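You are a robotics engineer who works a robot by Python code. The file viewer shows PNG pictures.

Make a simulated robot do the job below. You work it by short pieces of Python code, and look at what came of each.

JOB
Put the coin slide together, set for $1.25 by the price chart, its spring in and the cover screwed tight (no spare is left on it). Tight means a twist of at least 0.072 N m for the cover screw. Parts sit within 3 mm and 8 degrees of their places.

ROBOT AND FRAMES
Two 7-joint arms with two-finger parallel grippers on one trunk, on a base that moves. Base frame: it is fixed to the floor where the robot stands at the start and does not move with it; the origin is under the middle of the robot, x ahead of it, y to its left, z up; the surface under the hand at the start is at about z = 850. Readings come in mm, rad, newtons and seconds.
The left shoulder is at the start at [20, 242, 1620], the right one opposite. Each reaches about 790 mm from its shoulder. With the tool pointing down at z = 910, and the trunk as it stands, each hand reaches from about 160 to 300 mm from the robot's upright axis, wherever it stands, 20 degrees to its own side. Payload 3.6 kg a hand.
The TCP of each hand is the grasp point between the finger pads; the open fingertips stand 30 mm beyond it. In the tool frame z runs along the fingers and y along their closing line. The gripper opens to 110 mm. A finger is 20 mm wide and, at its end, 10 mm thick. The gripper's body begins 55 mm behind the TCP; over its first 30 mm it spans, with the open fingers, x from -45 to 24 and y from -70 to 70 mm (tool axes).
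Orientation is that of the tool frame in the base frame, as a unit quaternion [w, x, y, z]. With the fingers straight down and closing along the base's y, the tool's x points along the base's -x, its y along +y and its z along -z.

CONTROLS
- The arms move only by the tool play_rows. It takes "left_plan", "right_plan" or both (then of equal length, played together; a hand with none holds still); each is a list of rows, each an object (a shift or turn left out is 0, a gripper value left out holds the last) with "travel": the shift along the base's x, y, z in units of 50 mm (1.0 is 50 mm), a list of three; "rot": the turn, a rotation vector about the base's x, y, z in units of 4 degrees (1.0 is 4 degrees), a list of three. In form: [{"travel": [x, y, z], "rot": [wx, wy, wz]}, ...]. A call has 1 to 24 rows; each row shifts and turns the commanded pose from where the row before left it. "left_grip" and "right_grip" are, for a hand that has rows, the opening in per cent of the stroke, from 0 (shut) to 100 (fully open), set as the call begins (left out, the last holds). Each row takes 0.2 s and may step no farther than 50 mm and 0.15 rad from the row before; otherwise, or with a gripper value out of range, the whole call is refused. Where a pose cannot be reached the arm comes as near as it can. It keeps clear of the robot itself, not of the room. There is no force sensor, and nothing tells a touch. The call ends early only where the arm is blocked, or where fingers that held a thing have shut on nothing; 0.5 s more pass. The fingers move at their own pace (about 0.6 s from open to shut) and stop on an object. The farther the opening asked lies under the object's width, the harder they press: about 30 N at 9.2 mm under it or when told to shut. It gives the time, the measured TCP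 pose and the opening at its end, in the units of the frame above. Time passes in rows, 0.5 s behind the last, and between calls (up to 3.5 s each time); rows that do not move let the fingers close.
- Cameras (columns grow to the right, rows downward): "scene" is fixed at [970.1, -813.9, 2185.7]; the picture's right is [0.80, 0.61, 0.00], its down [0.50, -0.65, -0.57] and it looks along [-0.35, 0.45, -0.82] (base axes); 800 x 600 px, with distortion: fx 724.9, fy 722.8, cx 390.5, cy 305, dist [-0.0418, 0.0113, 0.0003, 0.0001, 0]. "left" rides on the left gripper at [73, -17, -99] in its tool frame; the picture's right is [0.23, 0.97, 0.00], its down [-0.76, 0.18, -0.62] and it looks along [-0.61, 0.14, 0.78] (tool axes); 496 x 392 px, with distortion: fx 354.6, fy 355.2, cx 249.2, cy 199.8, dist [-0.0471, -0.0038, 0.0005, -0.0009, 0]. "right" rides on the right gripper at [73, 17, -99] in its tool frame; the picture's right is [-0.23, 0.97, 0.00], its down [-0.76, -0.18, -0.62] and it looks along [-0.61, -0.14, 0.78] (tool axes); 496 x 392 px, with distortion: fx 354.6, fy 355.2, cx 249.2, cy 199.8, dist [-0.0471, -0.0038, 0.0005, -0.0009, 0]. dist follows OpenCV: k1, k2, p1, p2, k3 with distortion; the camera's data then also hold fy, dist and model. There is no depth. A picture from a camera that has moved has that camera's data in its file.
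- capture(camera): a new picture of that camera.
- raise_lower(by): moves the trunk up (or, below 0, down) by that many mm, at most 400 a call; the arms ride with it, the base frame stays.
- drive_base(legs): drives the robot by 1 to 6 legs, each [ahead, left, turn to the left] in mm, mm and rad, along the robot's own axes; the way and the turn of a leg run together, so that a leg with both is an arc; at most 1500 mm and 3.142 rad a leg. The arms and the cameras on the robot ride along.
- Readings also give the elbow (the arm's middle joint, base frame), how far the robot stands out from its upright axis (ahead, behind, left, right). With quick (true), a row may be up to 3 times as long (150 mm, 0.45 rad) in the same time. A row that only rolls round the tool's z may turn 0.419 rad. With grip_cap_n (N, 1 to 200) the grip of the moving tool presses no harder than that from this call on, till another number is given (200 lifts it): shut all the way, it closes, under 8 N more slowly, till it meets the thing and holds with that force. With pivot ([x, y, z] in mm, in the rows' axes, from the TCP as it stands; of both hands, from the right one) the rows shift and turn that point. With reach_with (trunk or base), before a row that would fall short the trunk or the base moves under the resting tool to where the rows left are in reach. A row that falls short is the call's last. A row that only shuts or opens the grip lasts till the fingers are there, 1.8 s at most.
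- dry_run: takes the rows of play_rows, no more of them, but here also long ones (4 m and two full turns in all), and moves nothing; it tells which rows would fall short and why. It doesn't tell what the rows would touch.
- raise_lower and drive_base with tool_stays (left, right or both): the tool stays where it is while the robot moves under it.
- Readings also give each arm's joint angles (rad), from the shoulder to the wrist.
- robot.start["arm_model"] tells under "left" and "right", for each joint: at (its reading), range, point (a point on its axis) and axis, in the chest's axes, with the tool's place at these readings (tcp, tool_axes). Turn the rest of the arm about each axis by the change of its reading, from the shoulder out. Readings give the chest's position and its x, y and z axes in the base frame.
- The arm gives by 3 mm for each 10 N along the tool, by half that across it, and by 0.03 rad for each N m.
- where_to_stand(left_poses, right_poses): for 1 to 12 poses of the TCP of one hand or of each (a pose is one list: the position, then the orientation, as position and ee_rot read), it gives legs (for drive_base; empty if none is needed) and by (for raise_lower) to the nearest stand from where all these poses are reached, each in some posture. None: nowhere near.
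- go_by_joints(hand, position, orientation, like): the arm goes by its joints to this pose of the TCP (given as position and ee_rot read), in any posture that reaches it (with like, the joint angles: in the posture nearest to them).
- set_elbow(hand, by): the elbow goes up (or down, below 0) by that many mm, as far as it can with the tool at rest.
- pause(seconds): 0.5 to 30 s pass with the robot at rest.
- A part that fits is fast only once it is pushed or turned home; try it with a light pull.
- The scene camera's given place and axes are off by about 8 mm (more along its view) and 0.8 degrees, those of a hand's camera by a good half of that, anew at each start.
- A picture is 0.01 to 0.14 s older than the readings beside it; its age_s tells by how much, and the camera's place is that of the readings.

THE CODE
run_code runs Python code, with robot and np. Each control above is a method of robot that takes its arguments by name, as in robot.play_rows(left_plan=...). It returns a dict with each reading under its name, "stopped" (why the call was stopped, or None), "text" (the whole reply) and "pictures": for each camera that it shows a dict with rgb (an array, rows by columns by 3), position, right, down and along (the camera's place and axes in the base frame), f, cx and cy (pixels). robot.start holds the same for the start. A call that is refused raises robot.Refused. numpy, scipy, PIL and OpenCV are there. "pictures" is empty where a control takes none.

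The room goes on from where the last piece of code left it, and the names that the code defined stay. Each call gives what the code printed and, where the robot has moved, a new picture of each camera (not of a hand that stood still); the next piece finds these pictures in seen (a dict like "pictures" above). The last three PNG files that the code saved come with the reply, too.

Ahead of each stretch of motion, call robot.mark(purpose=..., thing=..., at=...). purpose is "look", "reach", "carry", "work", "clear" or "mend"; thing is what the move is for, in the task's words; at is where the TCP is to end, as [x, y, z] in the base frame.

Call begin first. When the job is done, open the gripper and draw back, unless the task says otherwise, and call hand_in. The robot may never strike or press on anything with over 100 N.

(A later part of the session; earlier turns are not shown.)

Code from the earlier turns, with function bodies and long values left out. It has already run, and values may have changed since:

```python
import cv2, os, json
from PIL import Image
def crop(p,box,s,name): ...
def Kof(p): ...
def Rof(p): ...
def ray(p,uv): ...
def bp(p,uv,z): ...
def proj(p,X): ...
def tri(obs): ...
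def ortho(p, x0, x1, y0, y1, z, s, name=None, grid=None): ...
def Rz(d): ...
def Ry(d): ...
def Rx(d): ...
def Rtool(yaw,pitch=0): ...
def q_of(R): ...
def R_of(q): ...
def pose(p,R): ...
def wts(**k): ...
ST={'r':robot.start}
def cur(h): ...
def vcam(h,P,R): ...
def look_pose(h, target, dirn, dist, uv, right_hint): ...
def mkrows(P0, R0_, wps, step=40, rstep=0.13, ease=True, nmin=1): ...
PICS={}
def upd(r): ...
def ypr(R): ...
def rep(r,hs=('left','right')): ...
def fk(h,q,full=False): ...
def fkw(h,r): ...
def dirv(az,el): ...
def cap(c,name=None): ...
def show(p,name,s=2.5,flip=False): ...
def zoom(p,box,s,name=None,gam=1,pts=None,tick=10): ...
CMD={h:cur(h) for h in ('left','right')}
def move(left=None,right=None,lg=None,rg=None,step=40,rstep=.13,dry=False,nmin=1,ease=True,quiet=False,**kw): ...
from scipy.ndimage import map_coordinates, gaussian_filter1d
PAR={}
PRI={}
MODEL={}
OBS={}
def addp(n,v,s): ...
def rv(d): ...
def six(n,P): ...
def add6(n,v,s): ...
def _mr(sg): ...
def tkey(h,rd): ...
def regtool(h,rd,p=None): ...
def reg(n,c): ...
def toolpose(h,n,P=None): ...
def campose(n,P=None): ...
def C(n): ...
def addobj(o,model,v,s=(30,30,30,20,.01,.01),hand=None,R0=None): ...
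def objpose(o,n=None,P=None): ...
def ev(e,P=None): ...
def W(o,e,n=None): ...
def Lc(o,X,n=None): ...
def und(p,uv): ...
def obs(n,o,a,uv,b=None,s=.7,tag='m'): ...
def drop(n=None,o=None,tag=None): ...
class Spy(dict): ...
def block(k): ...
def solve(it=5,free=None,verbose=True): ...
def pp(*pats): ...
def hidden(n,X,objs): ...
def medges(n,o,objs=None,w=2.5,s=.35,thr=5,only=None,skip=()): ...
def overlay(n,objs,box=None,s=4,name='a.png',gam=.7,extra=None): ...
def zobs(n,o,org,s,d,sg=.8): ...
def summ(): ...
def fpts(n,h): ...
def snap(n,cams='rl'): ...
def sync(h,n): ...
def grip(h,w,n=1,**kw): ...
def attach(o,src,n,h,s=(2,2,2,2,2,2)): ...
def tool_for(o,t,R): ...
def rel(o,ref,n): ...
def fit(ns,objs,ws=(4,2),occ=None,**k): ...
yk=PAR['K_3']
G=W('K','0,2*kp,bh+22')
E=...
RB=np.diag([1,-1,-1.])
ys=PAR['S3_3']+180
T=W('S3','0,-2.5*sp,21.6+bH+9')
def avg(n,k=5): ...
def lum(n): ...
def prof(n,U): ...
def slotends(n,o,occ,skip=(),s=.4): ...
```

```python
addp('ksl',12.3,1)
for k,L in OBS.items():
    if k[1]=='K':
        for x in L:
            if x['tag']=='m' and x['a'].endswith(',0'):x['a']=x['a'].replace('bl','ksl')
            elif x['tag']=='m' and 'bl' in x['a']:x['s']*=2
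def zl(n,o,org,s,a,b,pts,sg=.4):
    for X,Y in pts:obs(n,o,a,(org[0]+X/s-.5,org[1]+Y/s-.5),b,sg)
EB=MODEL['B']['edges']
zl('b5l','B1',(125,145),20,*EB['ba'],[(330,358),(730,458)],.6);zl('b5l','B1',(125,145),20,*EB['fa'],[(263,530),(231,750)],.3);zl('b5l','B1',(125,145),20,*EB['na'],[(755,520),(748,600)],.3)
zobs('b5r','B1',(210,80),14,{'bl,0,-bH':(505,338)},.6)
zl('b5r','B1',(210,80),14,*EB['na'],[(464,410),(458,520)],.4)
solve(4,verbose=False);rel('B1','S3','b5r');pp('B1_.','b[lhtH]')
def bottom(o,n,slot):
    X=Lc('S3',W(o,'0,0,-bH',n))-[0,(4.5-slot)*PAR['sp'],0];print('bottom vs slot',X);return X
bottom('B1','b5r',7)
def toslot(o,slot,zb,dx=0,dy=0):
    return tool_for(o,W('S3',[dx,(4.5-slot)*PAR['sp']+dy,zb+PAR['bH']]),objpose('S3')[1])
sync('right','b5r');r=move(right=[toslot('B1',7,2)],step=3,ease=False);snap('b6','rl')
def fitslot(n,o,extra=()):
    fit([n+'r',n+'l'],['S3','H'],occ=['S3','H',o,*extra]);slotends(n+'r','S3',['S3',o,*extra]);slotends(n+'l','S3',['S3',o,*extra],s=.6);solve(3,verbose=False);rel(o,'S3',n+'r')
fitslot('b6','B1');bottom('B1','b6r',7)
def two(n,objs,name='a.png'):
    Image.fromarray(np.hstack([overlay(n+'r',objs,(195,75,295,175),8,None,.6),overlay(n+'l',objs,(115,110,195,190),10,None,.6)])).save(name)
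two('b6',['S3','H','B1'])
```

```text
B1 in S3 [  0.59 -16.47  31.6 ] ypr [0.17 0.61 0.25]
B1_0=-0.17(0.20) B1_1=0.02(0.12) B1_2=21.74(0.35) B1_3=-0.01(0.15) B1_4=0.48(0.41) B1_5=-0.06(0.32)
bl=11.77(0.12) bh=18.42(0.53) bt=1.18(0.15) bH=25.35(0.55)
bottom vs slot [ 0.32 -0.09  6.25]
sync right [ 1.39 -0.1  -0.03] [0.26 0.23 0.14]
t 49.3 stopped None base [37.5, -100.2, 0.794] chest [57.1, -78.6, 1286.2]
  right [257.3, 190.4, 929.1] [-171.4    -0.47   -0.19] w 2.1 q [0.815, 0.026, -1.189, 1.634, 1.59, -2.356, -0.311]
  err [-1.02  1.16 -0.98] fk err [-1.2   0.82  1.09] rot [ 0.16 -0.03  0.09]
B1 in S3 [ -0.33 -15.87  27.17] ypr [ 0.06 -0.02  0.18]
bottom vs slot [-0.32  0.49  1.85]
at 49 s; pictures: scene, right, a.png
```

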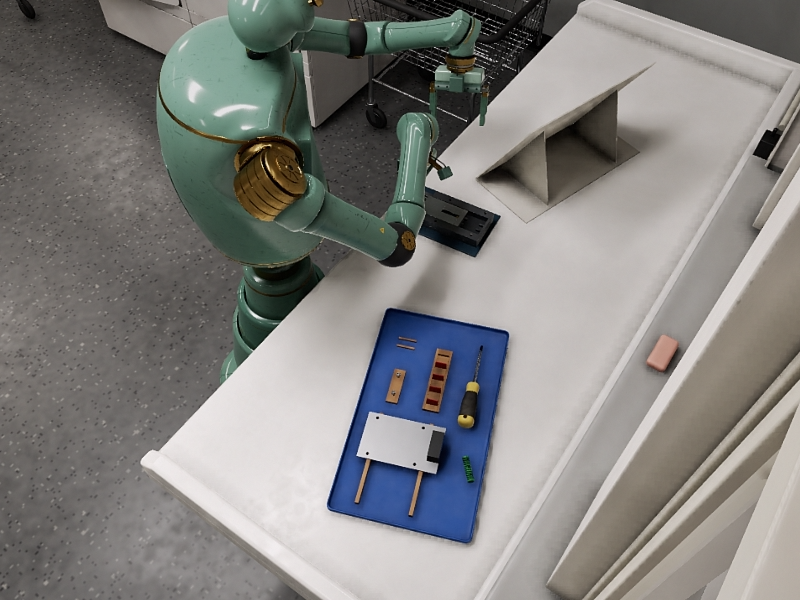

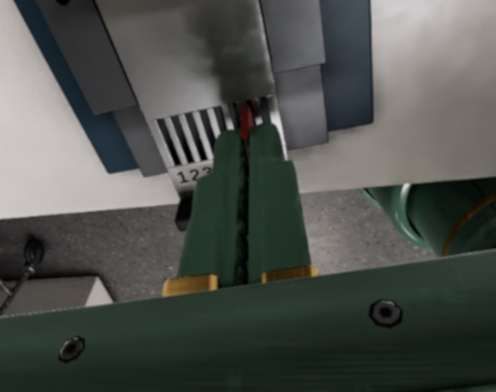

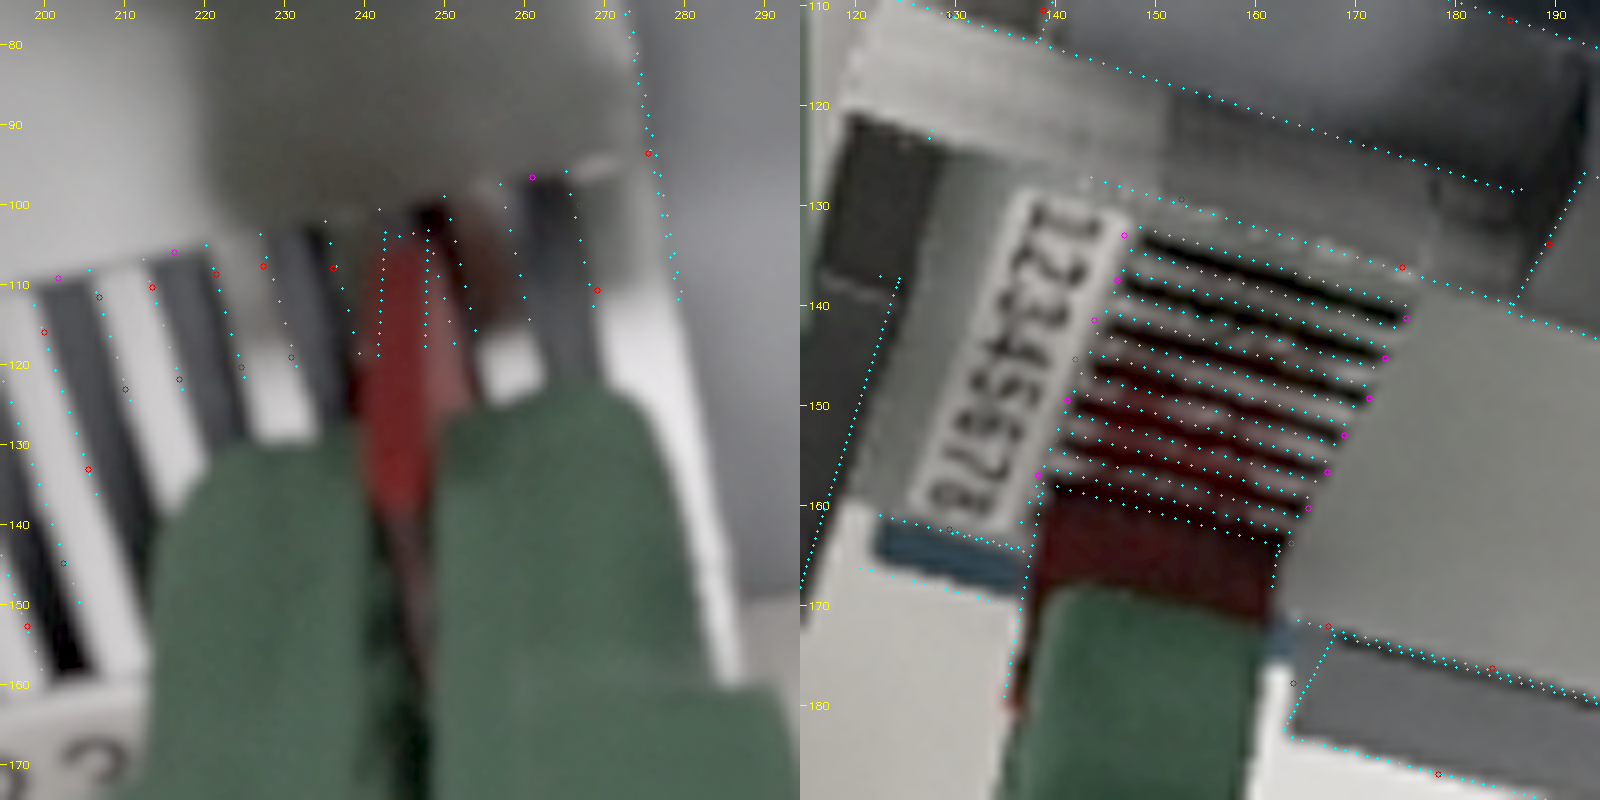

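```python
def shift(h,*ds,**k):
    P,R=CMD[h];return move(**{h:[(P+np.array(d,float),R) for d in ds]},**k)
RS=objpose('S3')[1]
sync('right','b6r');r=shift('right',RS@[.3,-.45,-.8],RS@[.3,-.45,-5.5],step=1.5,ease=False);snap('b7','rl')
fitslot('b7','B1');bottom('B1','b7r',7);two('b7',['S3','H','B1'])
```

```text
sync right [-0.42  0.4  -0.31] [ 0.18 -0.01  0.09]
t 50.7 stopped None base [37.5, -100.2, 0.794] chest [57.0, -78.7, 1286.6]
  right [258.1, 189.1, 925.0] [-171.4    -0.47   -0.19] w 2.1 q [0.791, 0.023, -1.171, 1.625, 1.559, -2.354, -0.337]
  err [-0.17 -0.13  0.73] fk err [0.41 0.85 2.12] rot [-0.02 -0.02  0.  ]
B1 in S3 [  0.65 -16.55  21.95] ypr [0.2  0.04 0.15]
bottom vs slot [ 0.63 -0.2  -3.36]
at 51 s; pictures: scene, right, a.png
```

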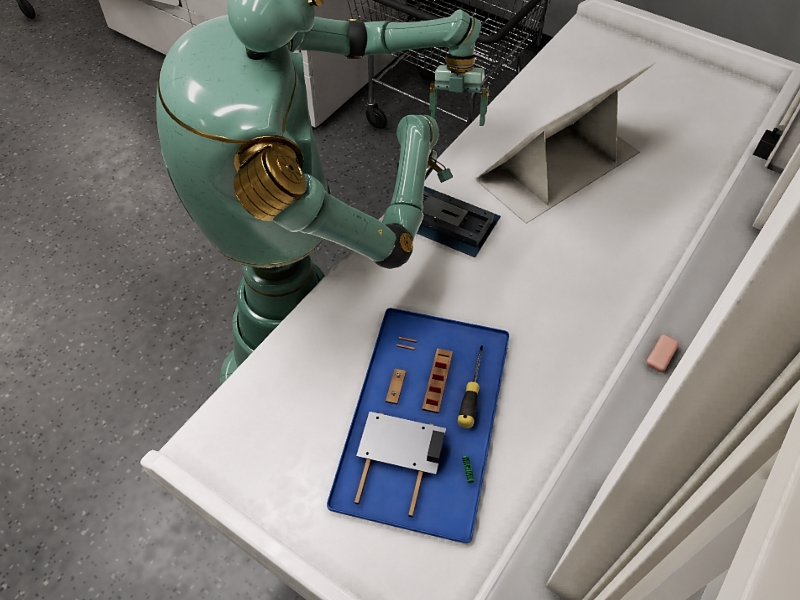

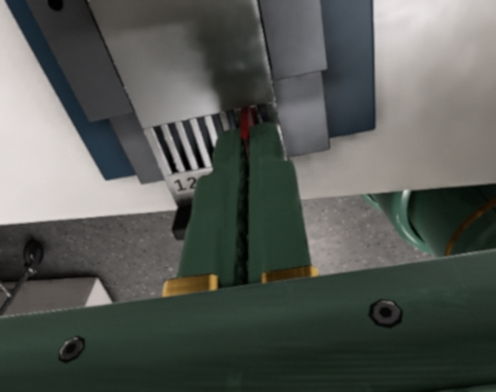

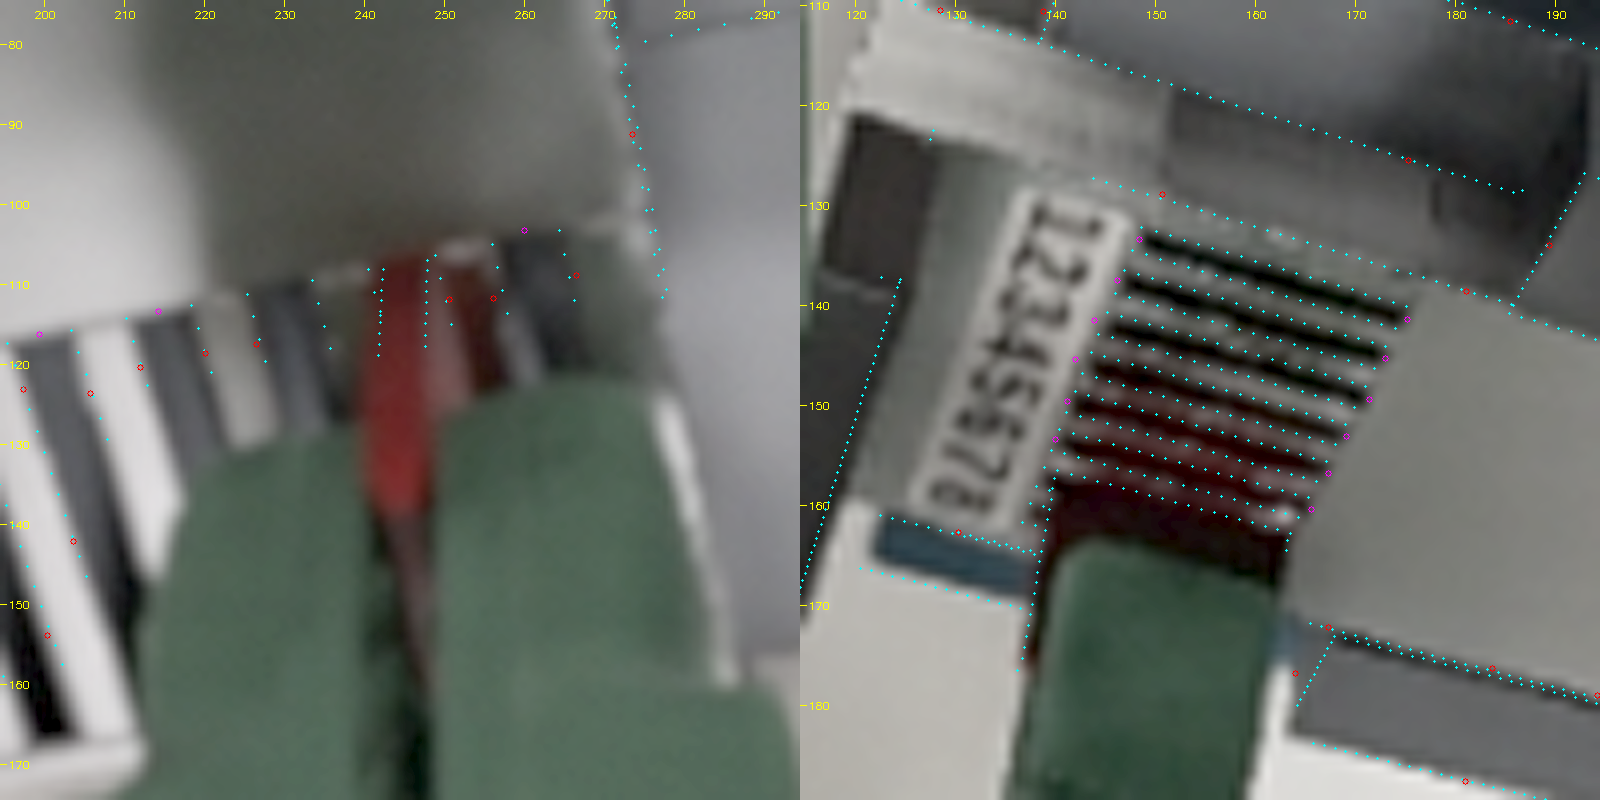

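```python
sync('right','b7r');r=shift('right',RS@[-.6,.1,-3],RS@[-.7,.1,-12.8],step=3.3,ease=False);snap('b8','rl')
fitslot('b8','B1');bottom('B1','b8r',7);two('b8',['S3','H','B1'])
```

```text
sync right [ 0.83 -0.11  0.28] [-0.02  0.06  0.12]
t 51.8 stopped None base [37.5, -100.2, 0.794] chest [57.2, -80.0, 1286.1]
  right [257.4, 189.0, 915.6] [-171.4    -0.47   -0.19] w 2.1 q [0.771, 0.019, -1.173, 1.602, 1.511, -2.316, -0.38]
  err [-0.98 -0.1   3.85] fk err [-0.77  0.03  3.54] rot [ 0.01 -0.07 -0.11]
B1 in S3 [ -0.17 -16.54  11.97] ypr [0.21 0.05 0.11]
bottom vs slot [ -0.19  -0.21 -13.31]
at 52 s; pictures: scene, right, a.png
```

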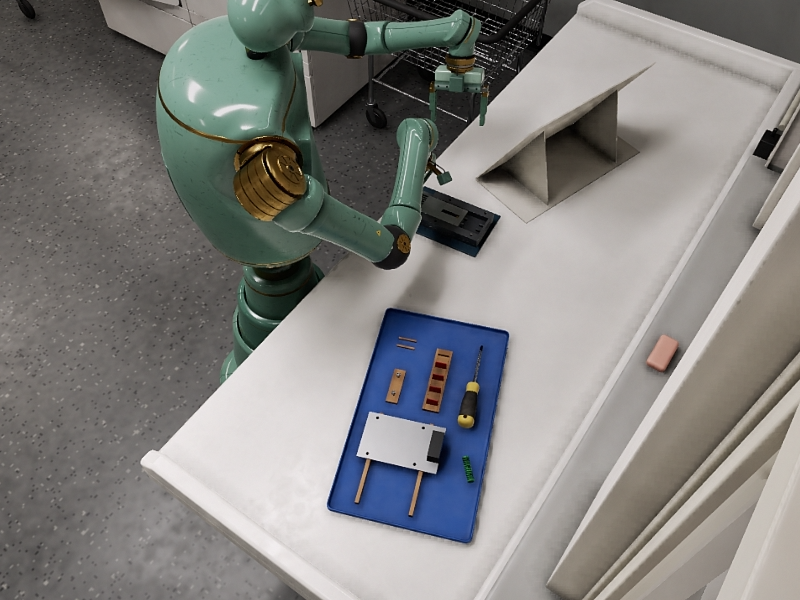

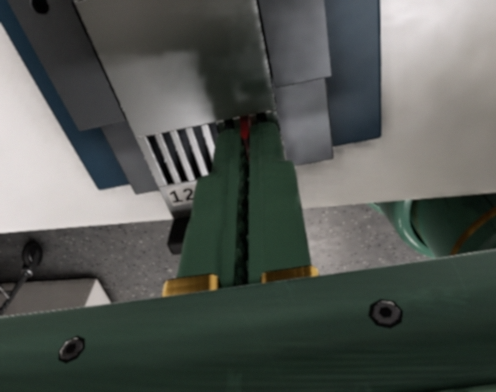

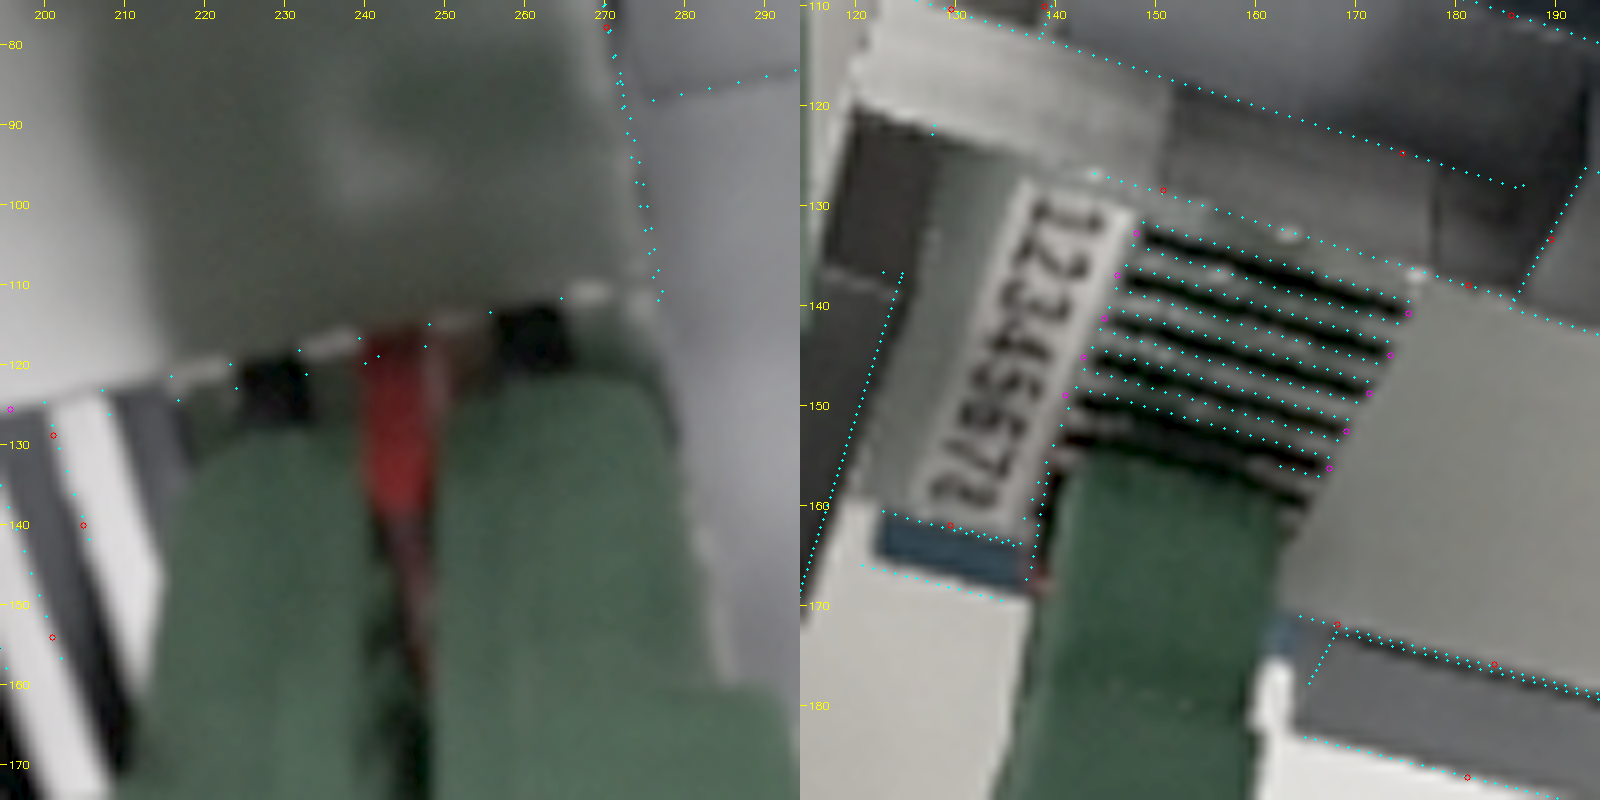

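```python
PRI['bH']=(26,.2)
def release_blank(n,zt):
    P,R=CMD['right'];robot.mark(purpose='clear',thing='blank',at=[P[0],P[1],zt+32])
    move(right=[([P[0],P[1],zt],R)],ease=False,quiet=True)
    grip('right',9)
    move(right=[([P[0],P[1],zt+32],R)],step=18);snap(n,'rl')
release_blank('b9',toolpose('right','b8r')[0][2]-.3)
def newslide(old,new):
    addobj(new,'S',six(old,PAR),(.7,.5,.1,.3,.05,.05))
addobj('B7','B',list(W('S3','0,-2.5*sp,12'))+[PAR['S3_3'],0,0],(.5,.5,.3,1,.5,2))
fit(['b9r','b9l'],['S3','H'],occ=['S3','H','B7']);print(slotends('b9r','S3',['S3','B7'],skip=[7]))
Image.fromarray(np.hstack([overlay('b9r',['S3','H','B7'],(140,50,300,190),5,None,.6),overlay('b9l',['S3','H','B7'],(105,110,195,180),10,None,.6)])).save('b.png')
def goblank(i,n,slot):
    G=W('K',f'0,{i}*kp,bh+22');robot.mark(purpose='reach',thing=f'blank for slot {slot}',at=G.tolist())
    move(right=[([400,90,965],Rtool(125)),([525,-65,955],Rtool(60)),(G+[0,0,22],Rtool(PAR['K_3']))],rg=16,step=45,rstep=.145);snap(n,'r')
    MODEL['K']['boxes']=MODEL['K']['boxes'][:i+4]
    fit([n+'r'],['K','Q']);print('tcp in rack',Lc('K',toolpose('right',n+'r')[0]));overlay(n+'r',['K','Q'],(0,0,496,300),3)
goblank(1,'c1',4)
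```

```text
grip right 9.5 None [258.3, 188.7, 913.7] t 52.7
t 53.7 stopped None base [37.5, -100.2, 0.794] chest [55.5, -79.4, 1285.3]
  right [257.4, 188.8, 947.4] [-171.4    -0.72   -0.41] w 9.5 q [0.852, 0.031, -1.192, 1.669, 1.67, -2.41, -0.239]
  err [-0.98 -0.3   1.04] fk err [-2.17 -0.48  1.21] rot [ 0.25 -0.29 -0.11]
[(1, 1, np.float64(-0.1)), (1, -1, np.float64(-0.1)), (2, 1, np.float64(0.0)), (3, 1, np.float64(0.0)), (4, 1, np.float64(0.0)), (5, 1, np.float64(-0.1)), (6, 1, np.float64(-0.2)), (6, -1, np.float64(0.1)), (8, 1, np.float64(-0.2))]
t 58.3 stopped None base [37.5, -100.1, 0.794] chest [56.8, -79.0, 1284.4]
  right [568.6, -139.8, 922.7] [23.65 -0.18  0.27] w 16.1 q [0.442, 1.328, -0.791, 1.974, 1.646, -1.539, 1.426]
  err [-0.86 -0.4  -0.26] fk err [-1.5   0.57 -0.02] rot [ 0.18  0.27 -0.33]
tcp in rack [-0.38 30.83 61.69]
at 58 s; pictures: scene, right, b.png, a.png
```

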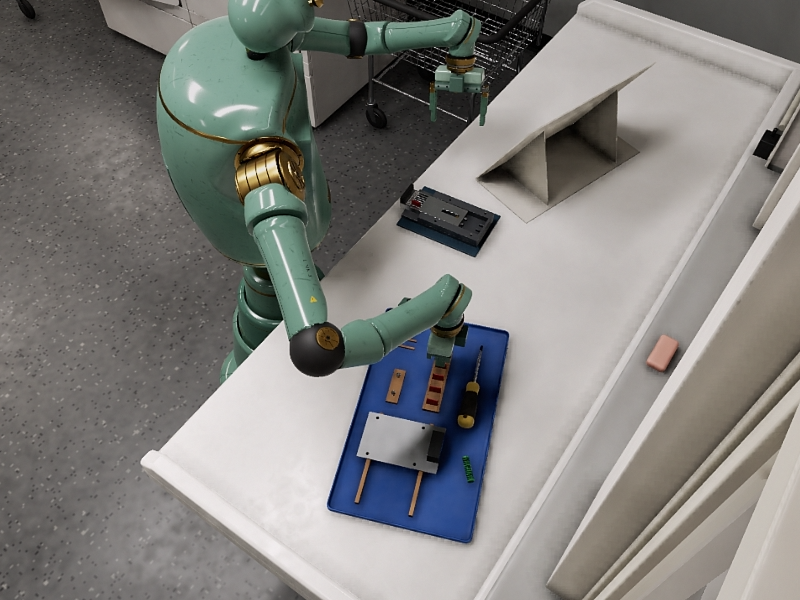

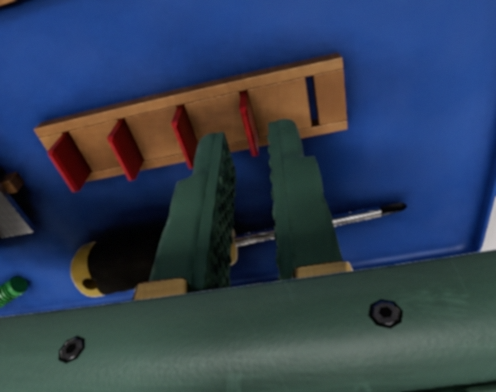

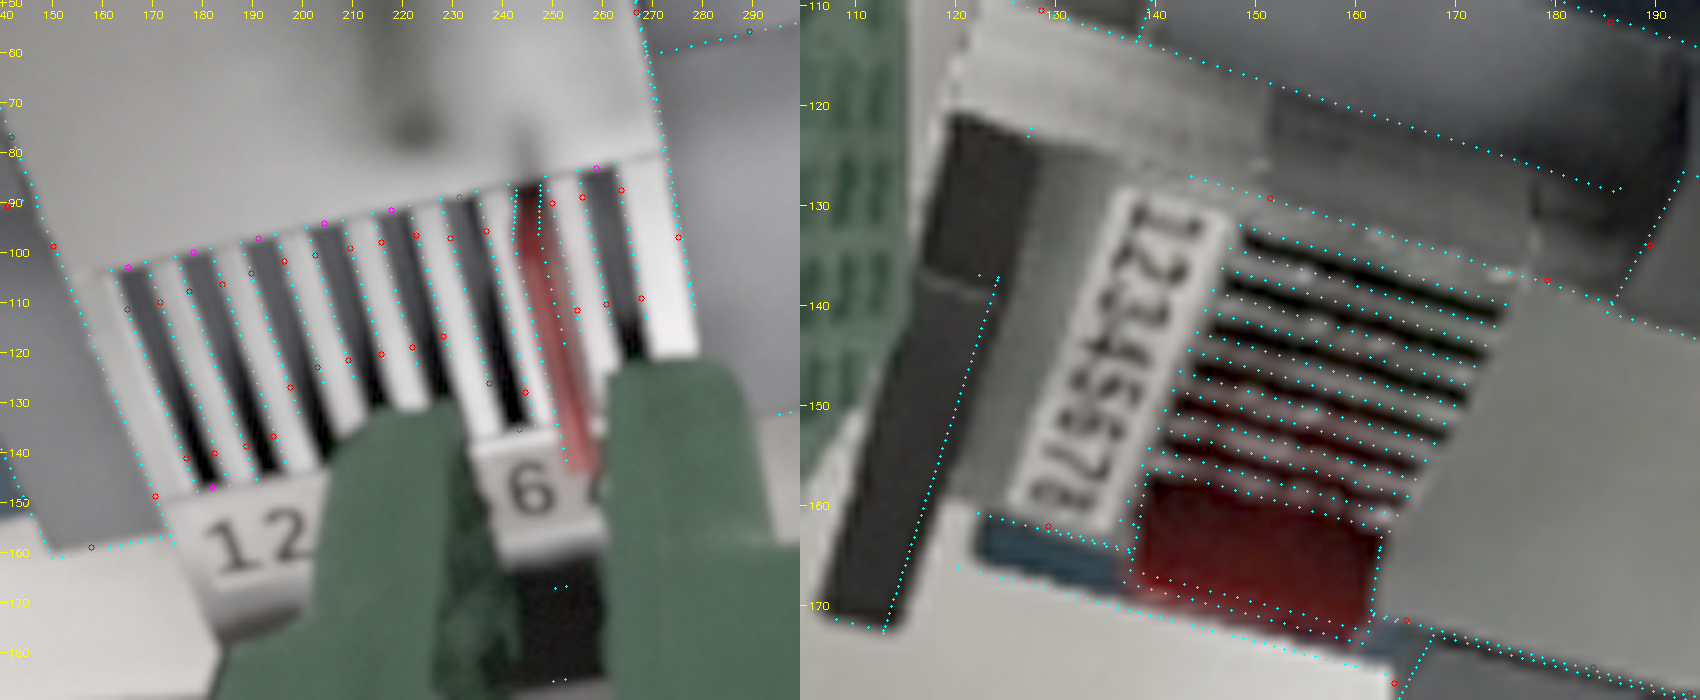

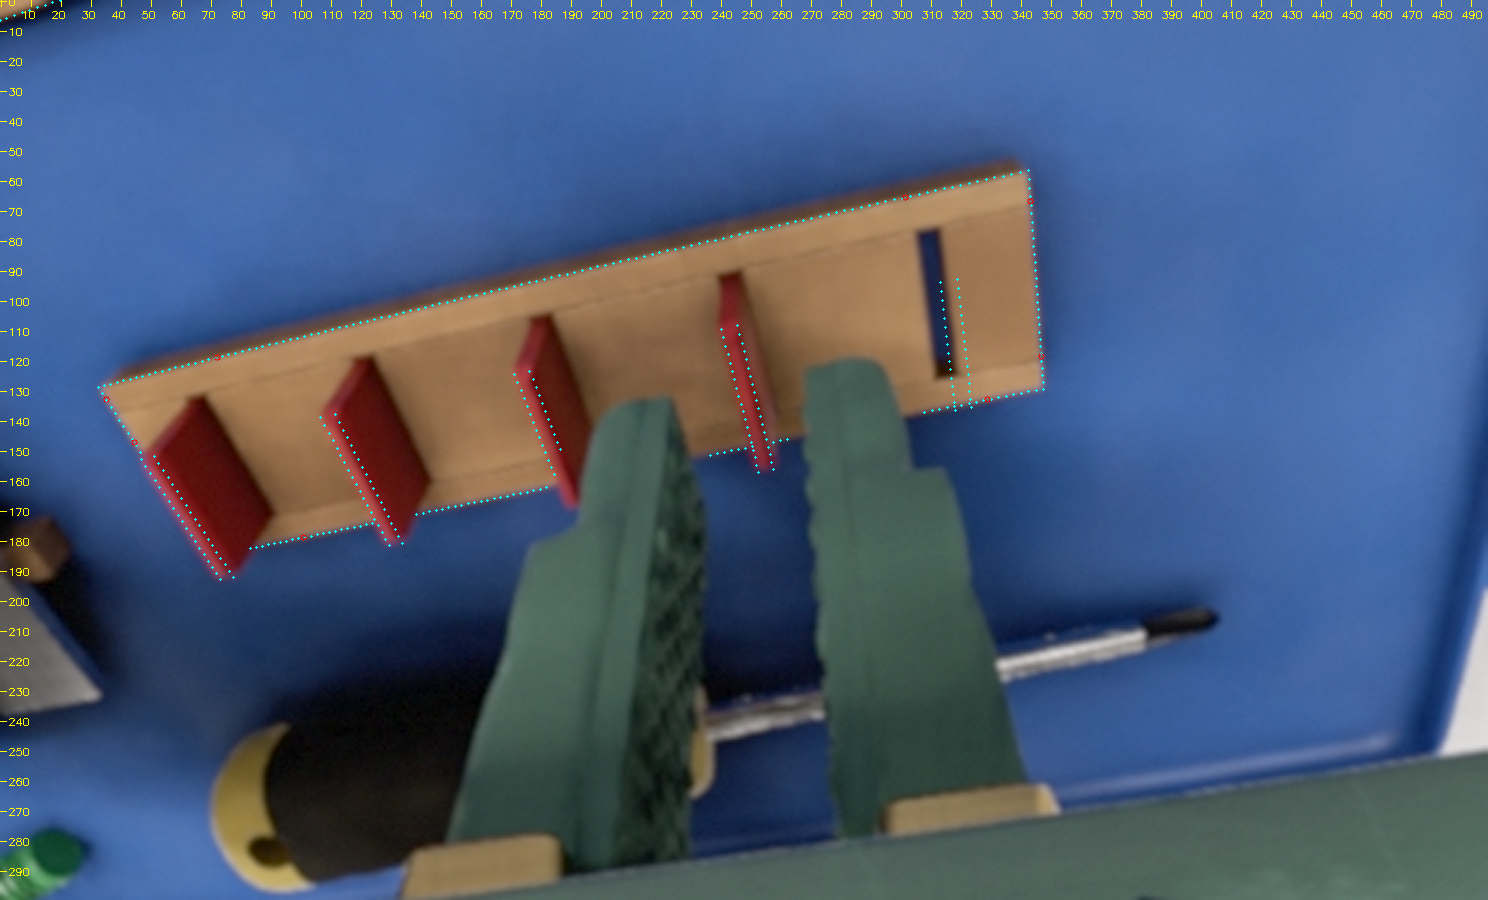

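```python
def takeblank(i,c,o,slot,others):
    sync('right',c+'1r');G=W('K',f'0,{i}*kp,bh+22');yk=PAR['K_3']
    move(right=[(G,Rtool(yk))],step=12);grip('right',0);snap(c+'3','r')
    fit([c+'3r'],['K']);d=Lc('K',toolpose('right',c+'3r')[0]);print('tcp in rack',d)
    addobj(o,'B',[d[0],0,d[2]-PAR['bh'],0,0,0],(.4,.15,.4,.15,.5,.4),hand='right',R0=RB)
    robot.mark(purpose='carry',thing=f'blank for slot {slot}',at=W('S3',[0,(4.5-slot)*6.5,33.7]).tolist())
    move(right=[(G+[0,0,26],Rtool(yk))],step=13);snap(c+'4','r')
    w=ST['r']['right_gripper_width'];assert 1<w<3.5,w
    ys=PAR['S3_3']+180;T=toslot(o,slot,7)[0]
    move(right=[([525,-65,958],Rtool(60)),([390,105,968],Rtool(130)),(T+[10,-2,24],Rtool(ys-2)),(T,Rtool(ys))],step=45,rstep=.145);snap(c+'5','rl')
    fitslot(c+'5',o,others);bottom(o,c+'5r',slot);two(c+'5',['S3','H',o,*others])
    Image.fromarray(np.hstack([zoom(PICS[n],(220,90,280,160),10,None,.7) for n in('b4r',c+'4r')])).save('b.png')
takeblank(1,'c','B2',4,['B7'])
```

```text
sync right [-0.66  0.41 -0.8 ] [ 0.23  0.31 -0.31]
t 59.2 stopped None base [37.5, -100.2, 0.794] chest [56.8, -78.9, 1284.4]
  right [567.8, -138.5, 901.7] [24.24 -0.18 -0.31] w 16.1 q [0.422, 1.288, -0.808, 1.934, 1.588, -1.517, 1.403]
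  err [-1.63  0.97  0.79] fk err [-1.37  0.24  1.24] rot [-0.36  0.04  0.24]
grip right 2.1 None [568.0, -138.4, 901.4] t 59.8
tcp in rack [-0.73 30.69 40.45]
t 60.9 stopped None base [37.5, -100.2, 0.794] chest [56.7, -78.9, 1284.4]
  right [568.1, -139.7, 926.6] [24.24 -0.18 -0.31] w 2.1 q [0.452, 1.333, -0.791, 1.983, 1.655, -1.56, 1.431]
  err [-1.33 -0.23 -0.31] fk err [-0.94  0.14  0.62] rot [-0.36  0.04  0.24]
t 65.8 stopped None base [37.5, -100.2, 0.794] chest [56.4, -79.6, 1285.9]
  right [254.2, 209.9, 935.8] [-171.4     0.19   -0.59] w 2.1 q [0.812, -0.042, -1.133, 1.55, 1.566, -2.374, -0.356]
  err [-1.9   1.03  0.04] fk err [-2.14  0.6   1.51] rot [0.55 0.27 0.14]
B2 in S3 [-1.18  4.61 33.24] ypr [0.18 0.19 0.53]
bottom vs slot [-1.27  1.59  7.31]
at 66 s; pictures: scene, right, a.png, b.png
```

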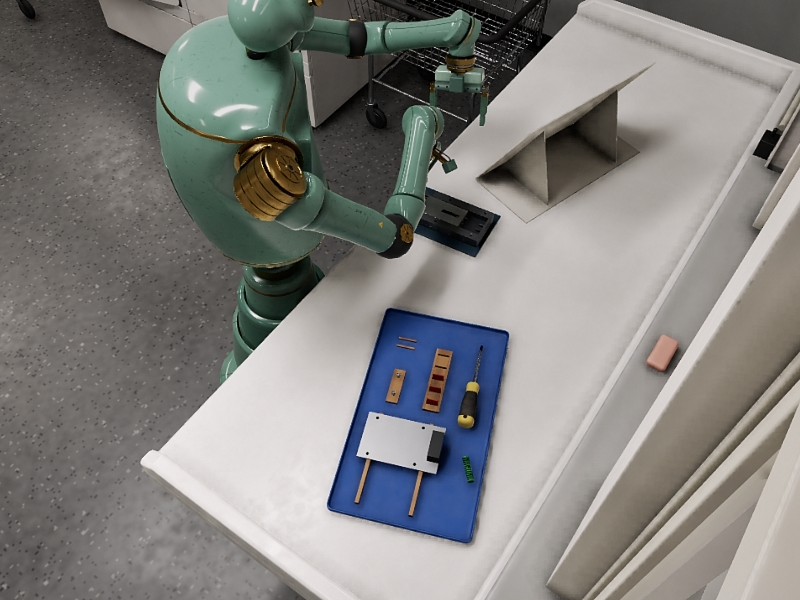

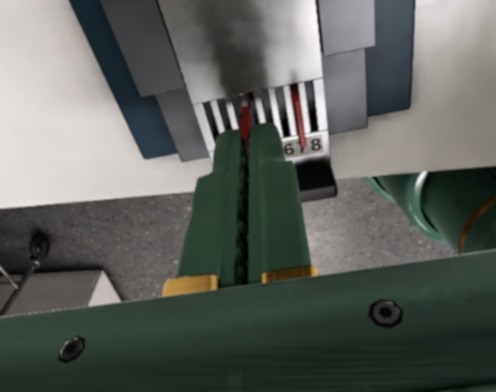

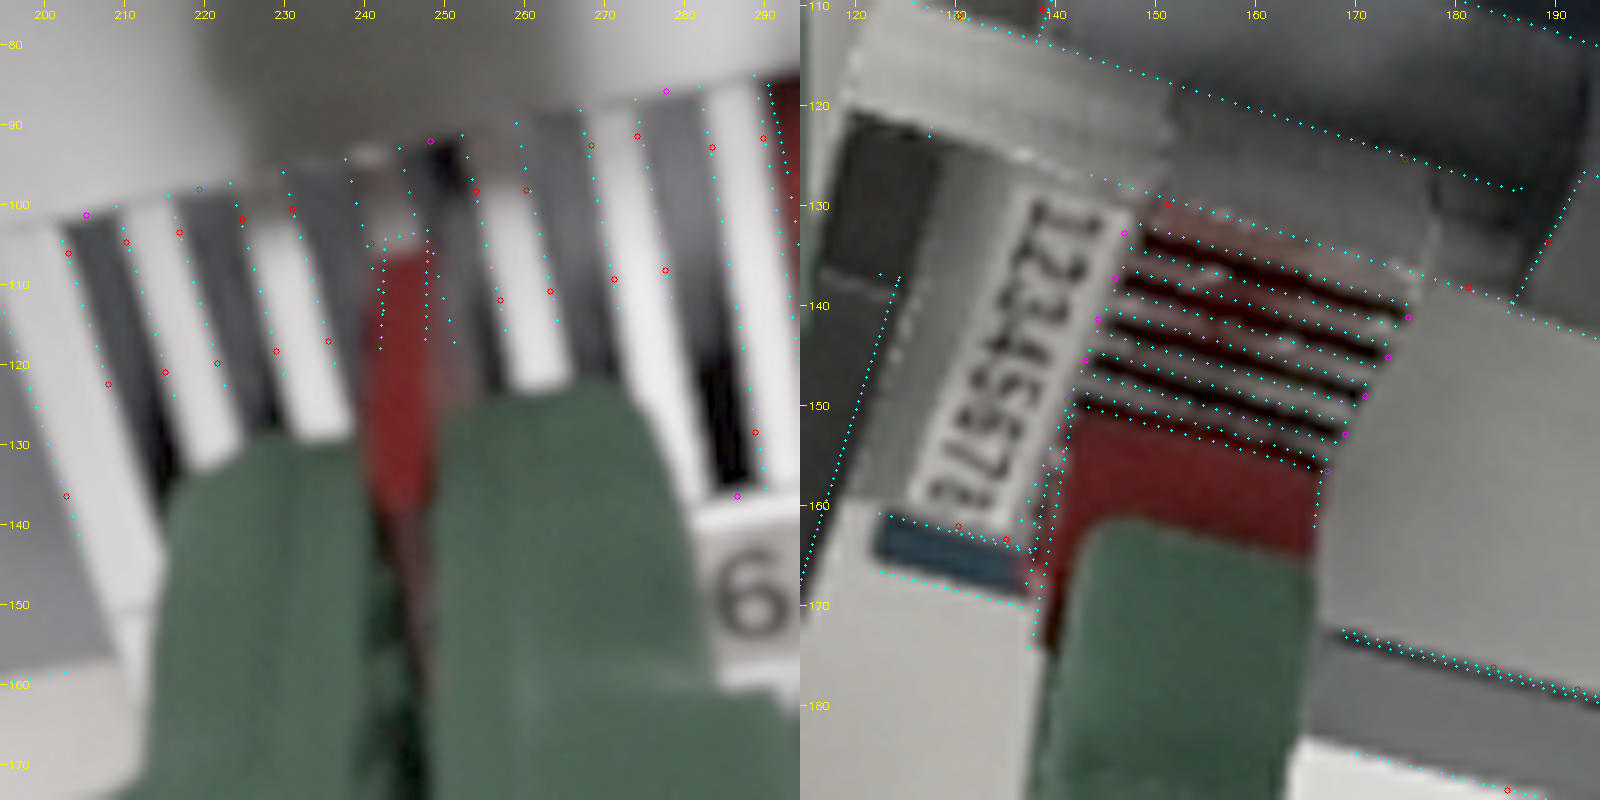

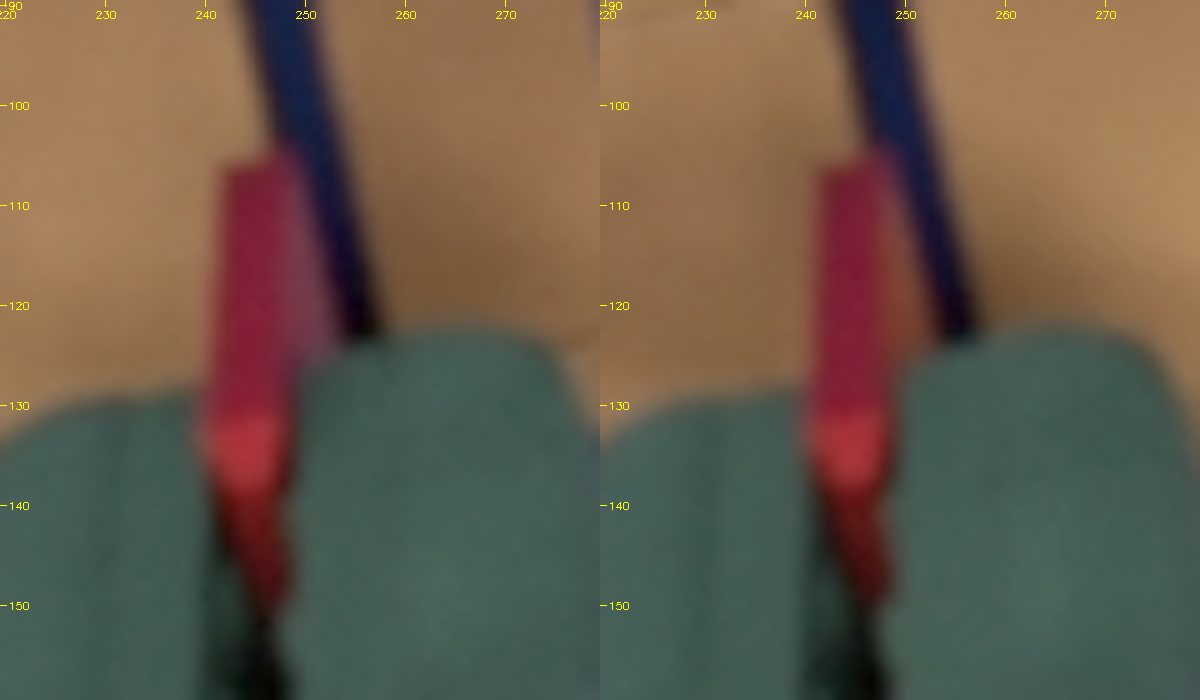

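```python
PAR['B2_0']=-.4;PAR['B2_2']=21.8
def closer(c,n0,n1,o,slot,others,zb=2):
    b=bottom(o,c+n0+'r',slot);sync('right',c+n0+'r');RS=objpose('S3')[1]
    shift('right',RS@[-b[0],-b[1],(zb-b[2])*.4],RS@[-b[0],-b[1],zb-b[2]],step=2.5,ease=False);snap(c+n1,'rl')
    fitslot(c+n1,o,others);two(c+n1,['S3','H',o,*others]);return bottom(o,c+n1+'r',slot)
b=closer('c','5','6','B2',4,['B7'])
```

```text
bottom vs slot [-0.94  1.59  7.51]
sync right [-1.29  0.96  0.26] [0.48 0.28 0.17]
t 67.0 stopped None base [37.5, -100.2, 0.794] chest [56.3, -79.5, 1285.9]
  right [256.3, 207.2, 929.8] [-171.51    0.08   -0.47] w 2.1 q [0.799, -0.035, -1.133, 1.546, 1.543, -2.354, -0.377]
  err [ 0.33 -1.19 -0.71] fk err [-0.68 -0.94  0.07] rot [-0.03 -0.13 -0.14]
B2 in S3 [ 0.51  2.09 27.12] ypr [0.04 0.14 0.46]
bottom vs slot [ 0.45 -0.96  1.2 ]
at 67 s; pictures: scene, right, a.png
```

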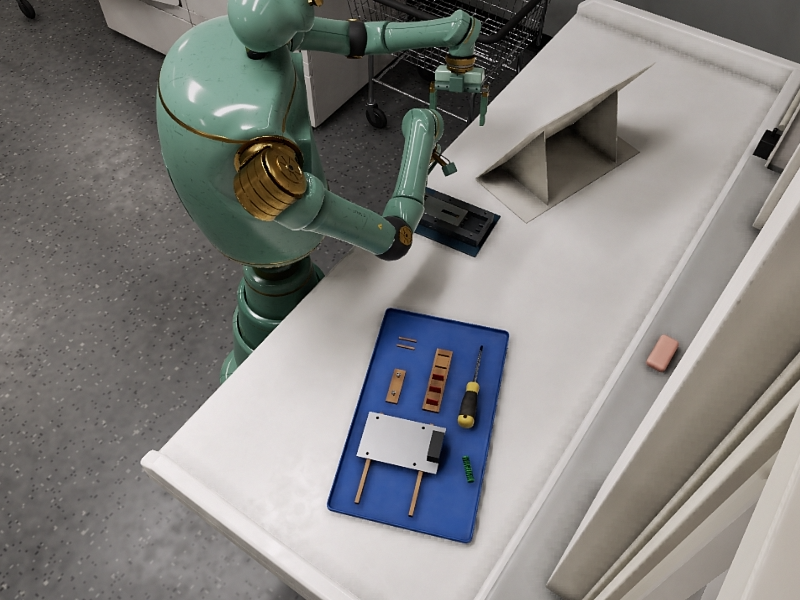

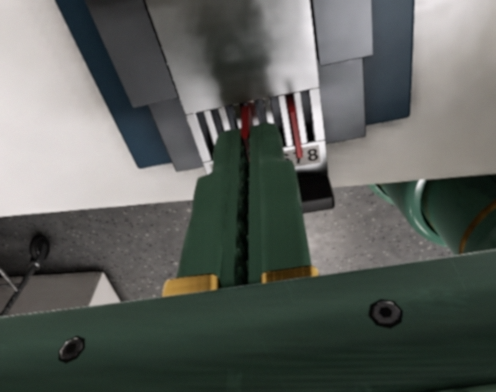

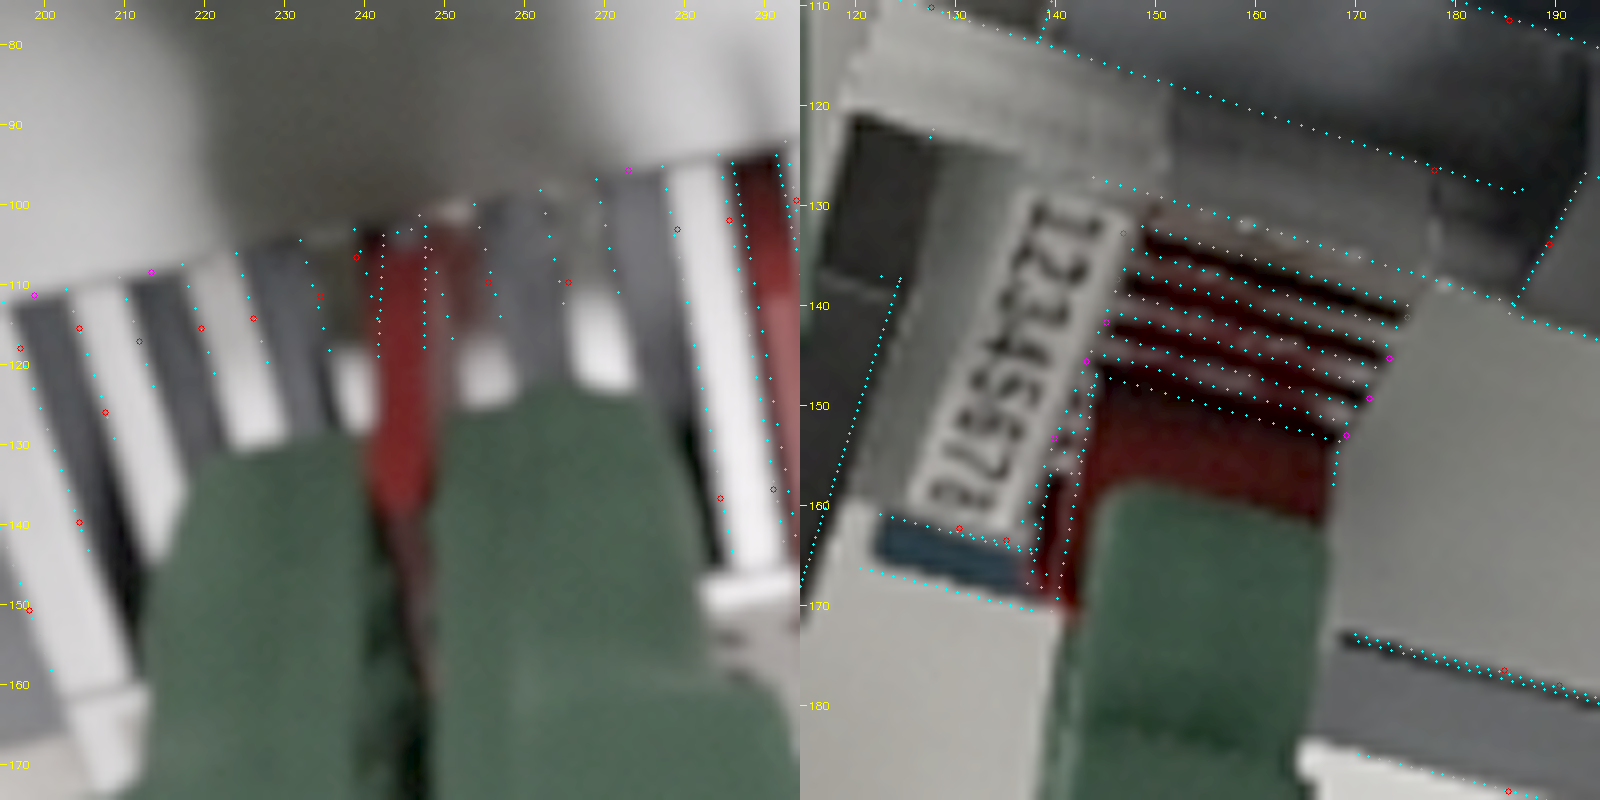

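```python
def enter(c,n0,n1,o,slot,others,g=.75):
    b=bottom(o,c+n0+'r',slot);sync('right',c+n0+'r');RS=objpose('S3')[1];d=RS@[-g*b[0],-g*b[1],0]
    P,R=CMD['right'];dz=-2.5-b[2]
    rows=[{'travel':(d/50).tolist()}]+[{'travel':[0,0,dz*f/50]} for f in(.15,.25,.3,.3)]
    upd(robot.play_rows(right_plan=rows));CMD['right']=(P+d+[0,0,dz],R);snap(c+n1,'rl')
    fitslot(c+n1,o,others);two(c+n1,['S3','H',o,*others]);return bottom(o,c+n1+'r',slot)
b=enter('c','6','7','B2',4,['B7'])
```

```text
bottom vs slot [ 0.45 -0.96  1.2 ]
sync right [ 0.49 -0.86 -0.76] [-0.05 -0.06 -0.15]
B2 in S3 [ 0.67  3.33 24.84] ypr [0.05 0.19 0.46]
bottom vs slot [ 0.58  0.29 -1.09]
at 68 s; pictures: scene, a.png
```

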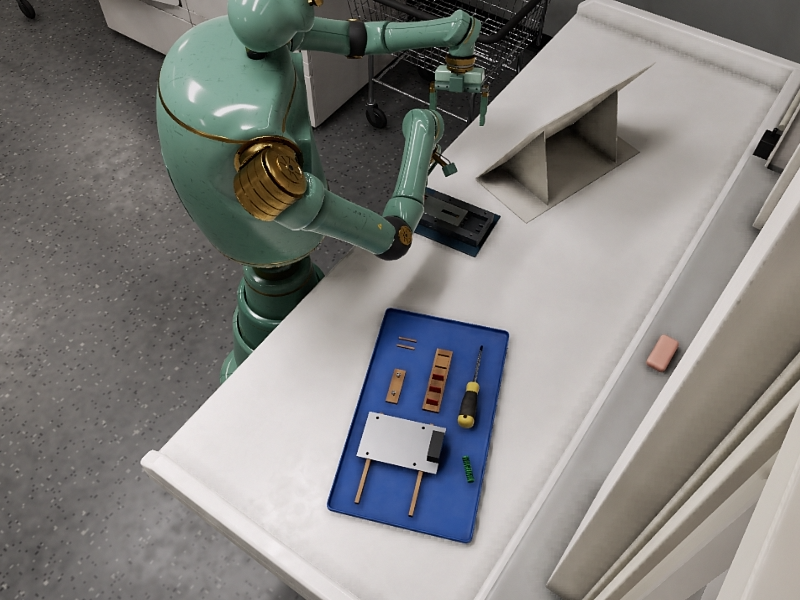

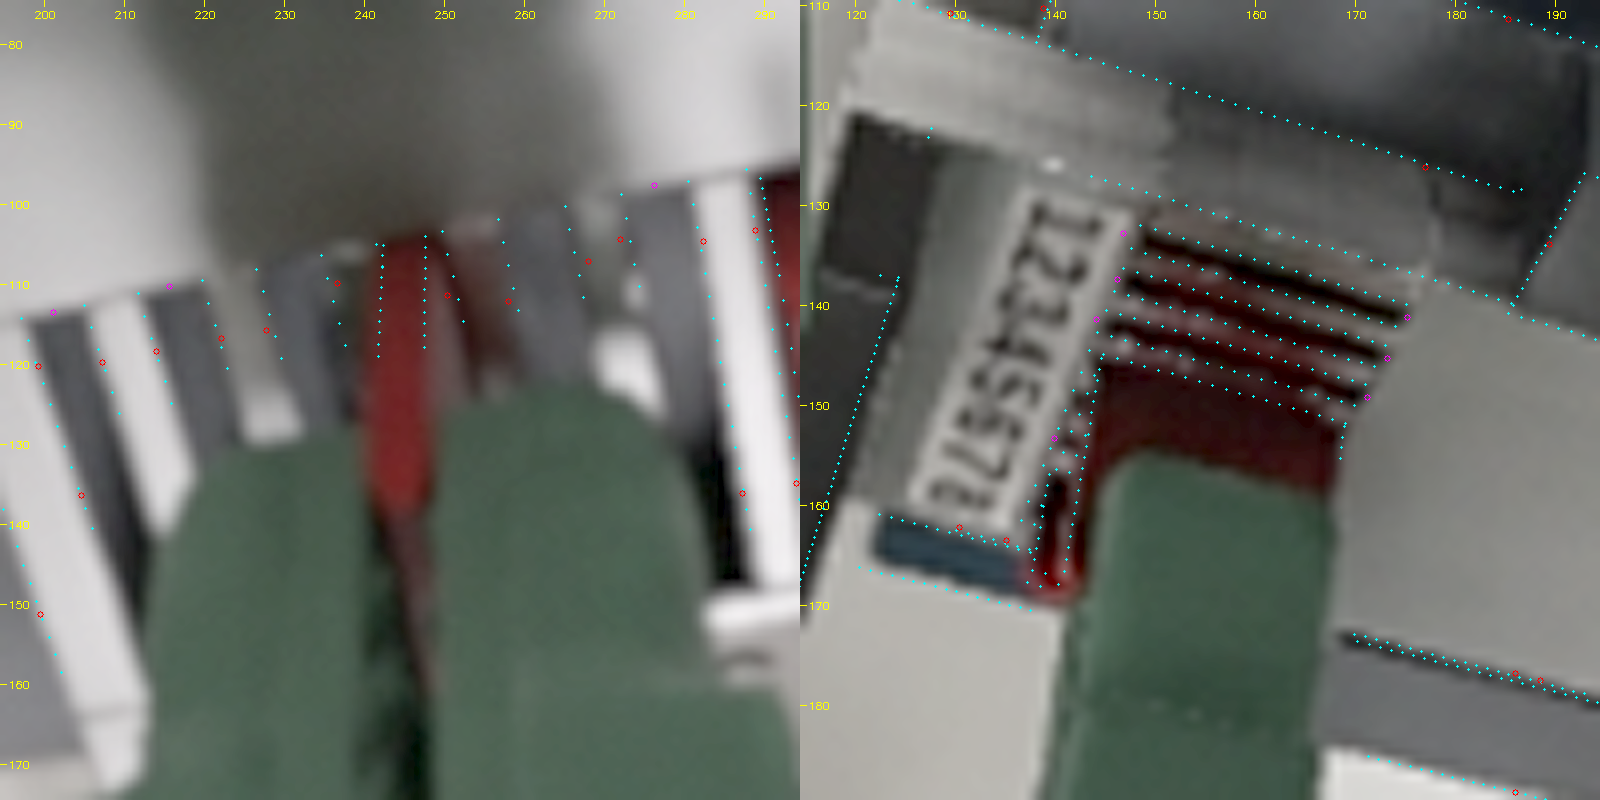

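```python
def home(c,n0,o,slot,others,check=False):
    b=bottom(o,c+n0+'r',slot);sync('right',c+n0+'r');RS=objpose('S3')[1]
    if check:
        shift('right',RS@[-.8*b[0],-.7*b[1],-4],step=2,ease=False,quiet=True);snap(c+'7b','rl');fitslot(c+'7b',o,others);b2=bottom(o,c+'7br',slot)
        if b2[2]>b[2]-2.5:two(c+'7b',['S3','H',o,*others]);print('blocked');return False
        b=b2;sync('right',c+'7br')
    shift('right',RS@[-.7*b[0],-.7*b[1],-2.5],RS@[-.7*b[0],-.7*b[1],-16.3-b[2]],step=3.3,ease=False);snap(c+'8','rl')
    fitslot(c+'8',o,others);b=bottom(o,c+'8r',slot);two(c+'8',['S3','H',o,*others]);return b[2]<-13.2
print(home('c','7','B2',4,['B7'],True))
```

```text
bottom vs slot [ 0.58  0.29 -1.09]
sync right [0.39 0.57 1.44] [-0.    0.04  0.  ]
B2 in S3 [ 0.28  3.05 19.73] ypr [-0.03  0.16  0.43]
bottom vs slot [ 0.21 -0.01 -6.19]
sync right [ 0.06 -0.08 -1.06] [-0.03 -0.03 -0.07]
t 70.1 stopped None base [37.5, -100.2, 0.794] chest [56.3, -80.0, 1286.0]
  right [254.9, 208.0, 915.5] [-171.51   -0.16   -0.56] w 2.1 q [0.775, -0.038, -1.14, 1.517, 1.47, -2.297, -0.435]
  err [-0.99 -0.4   3.18] fk err [-0.98 -0.87  3.5 ] rot [ 0.18 -0.31  0.07]
B2 in S3 [-0.08  2.87 12.45] ypr [-0.03 -0.07  0.49]
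bottom vs slot [ -0.05  -0.17 -13.47]
True
at 70 s; pictures: scene, right, a.png
```

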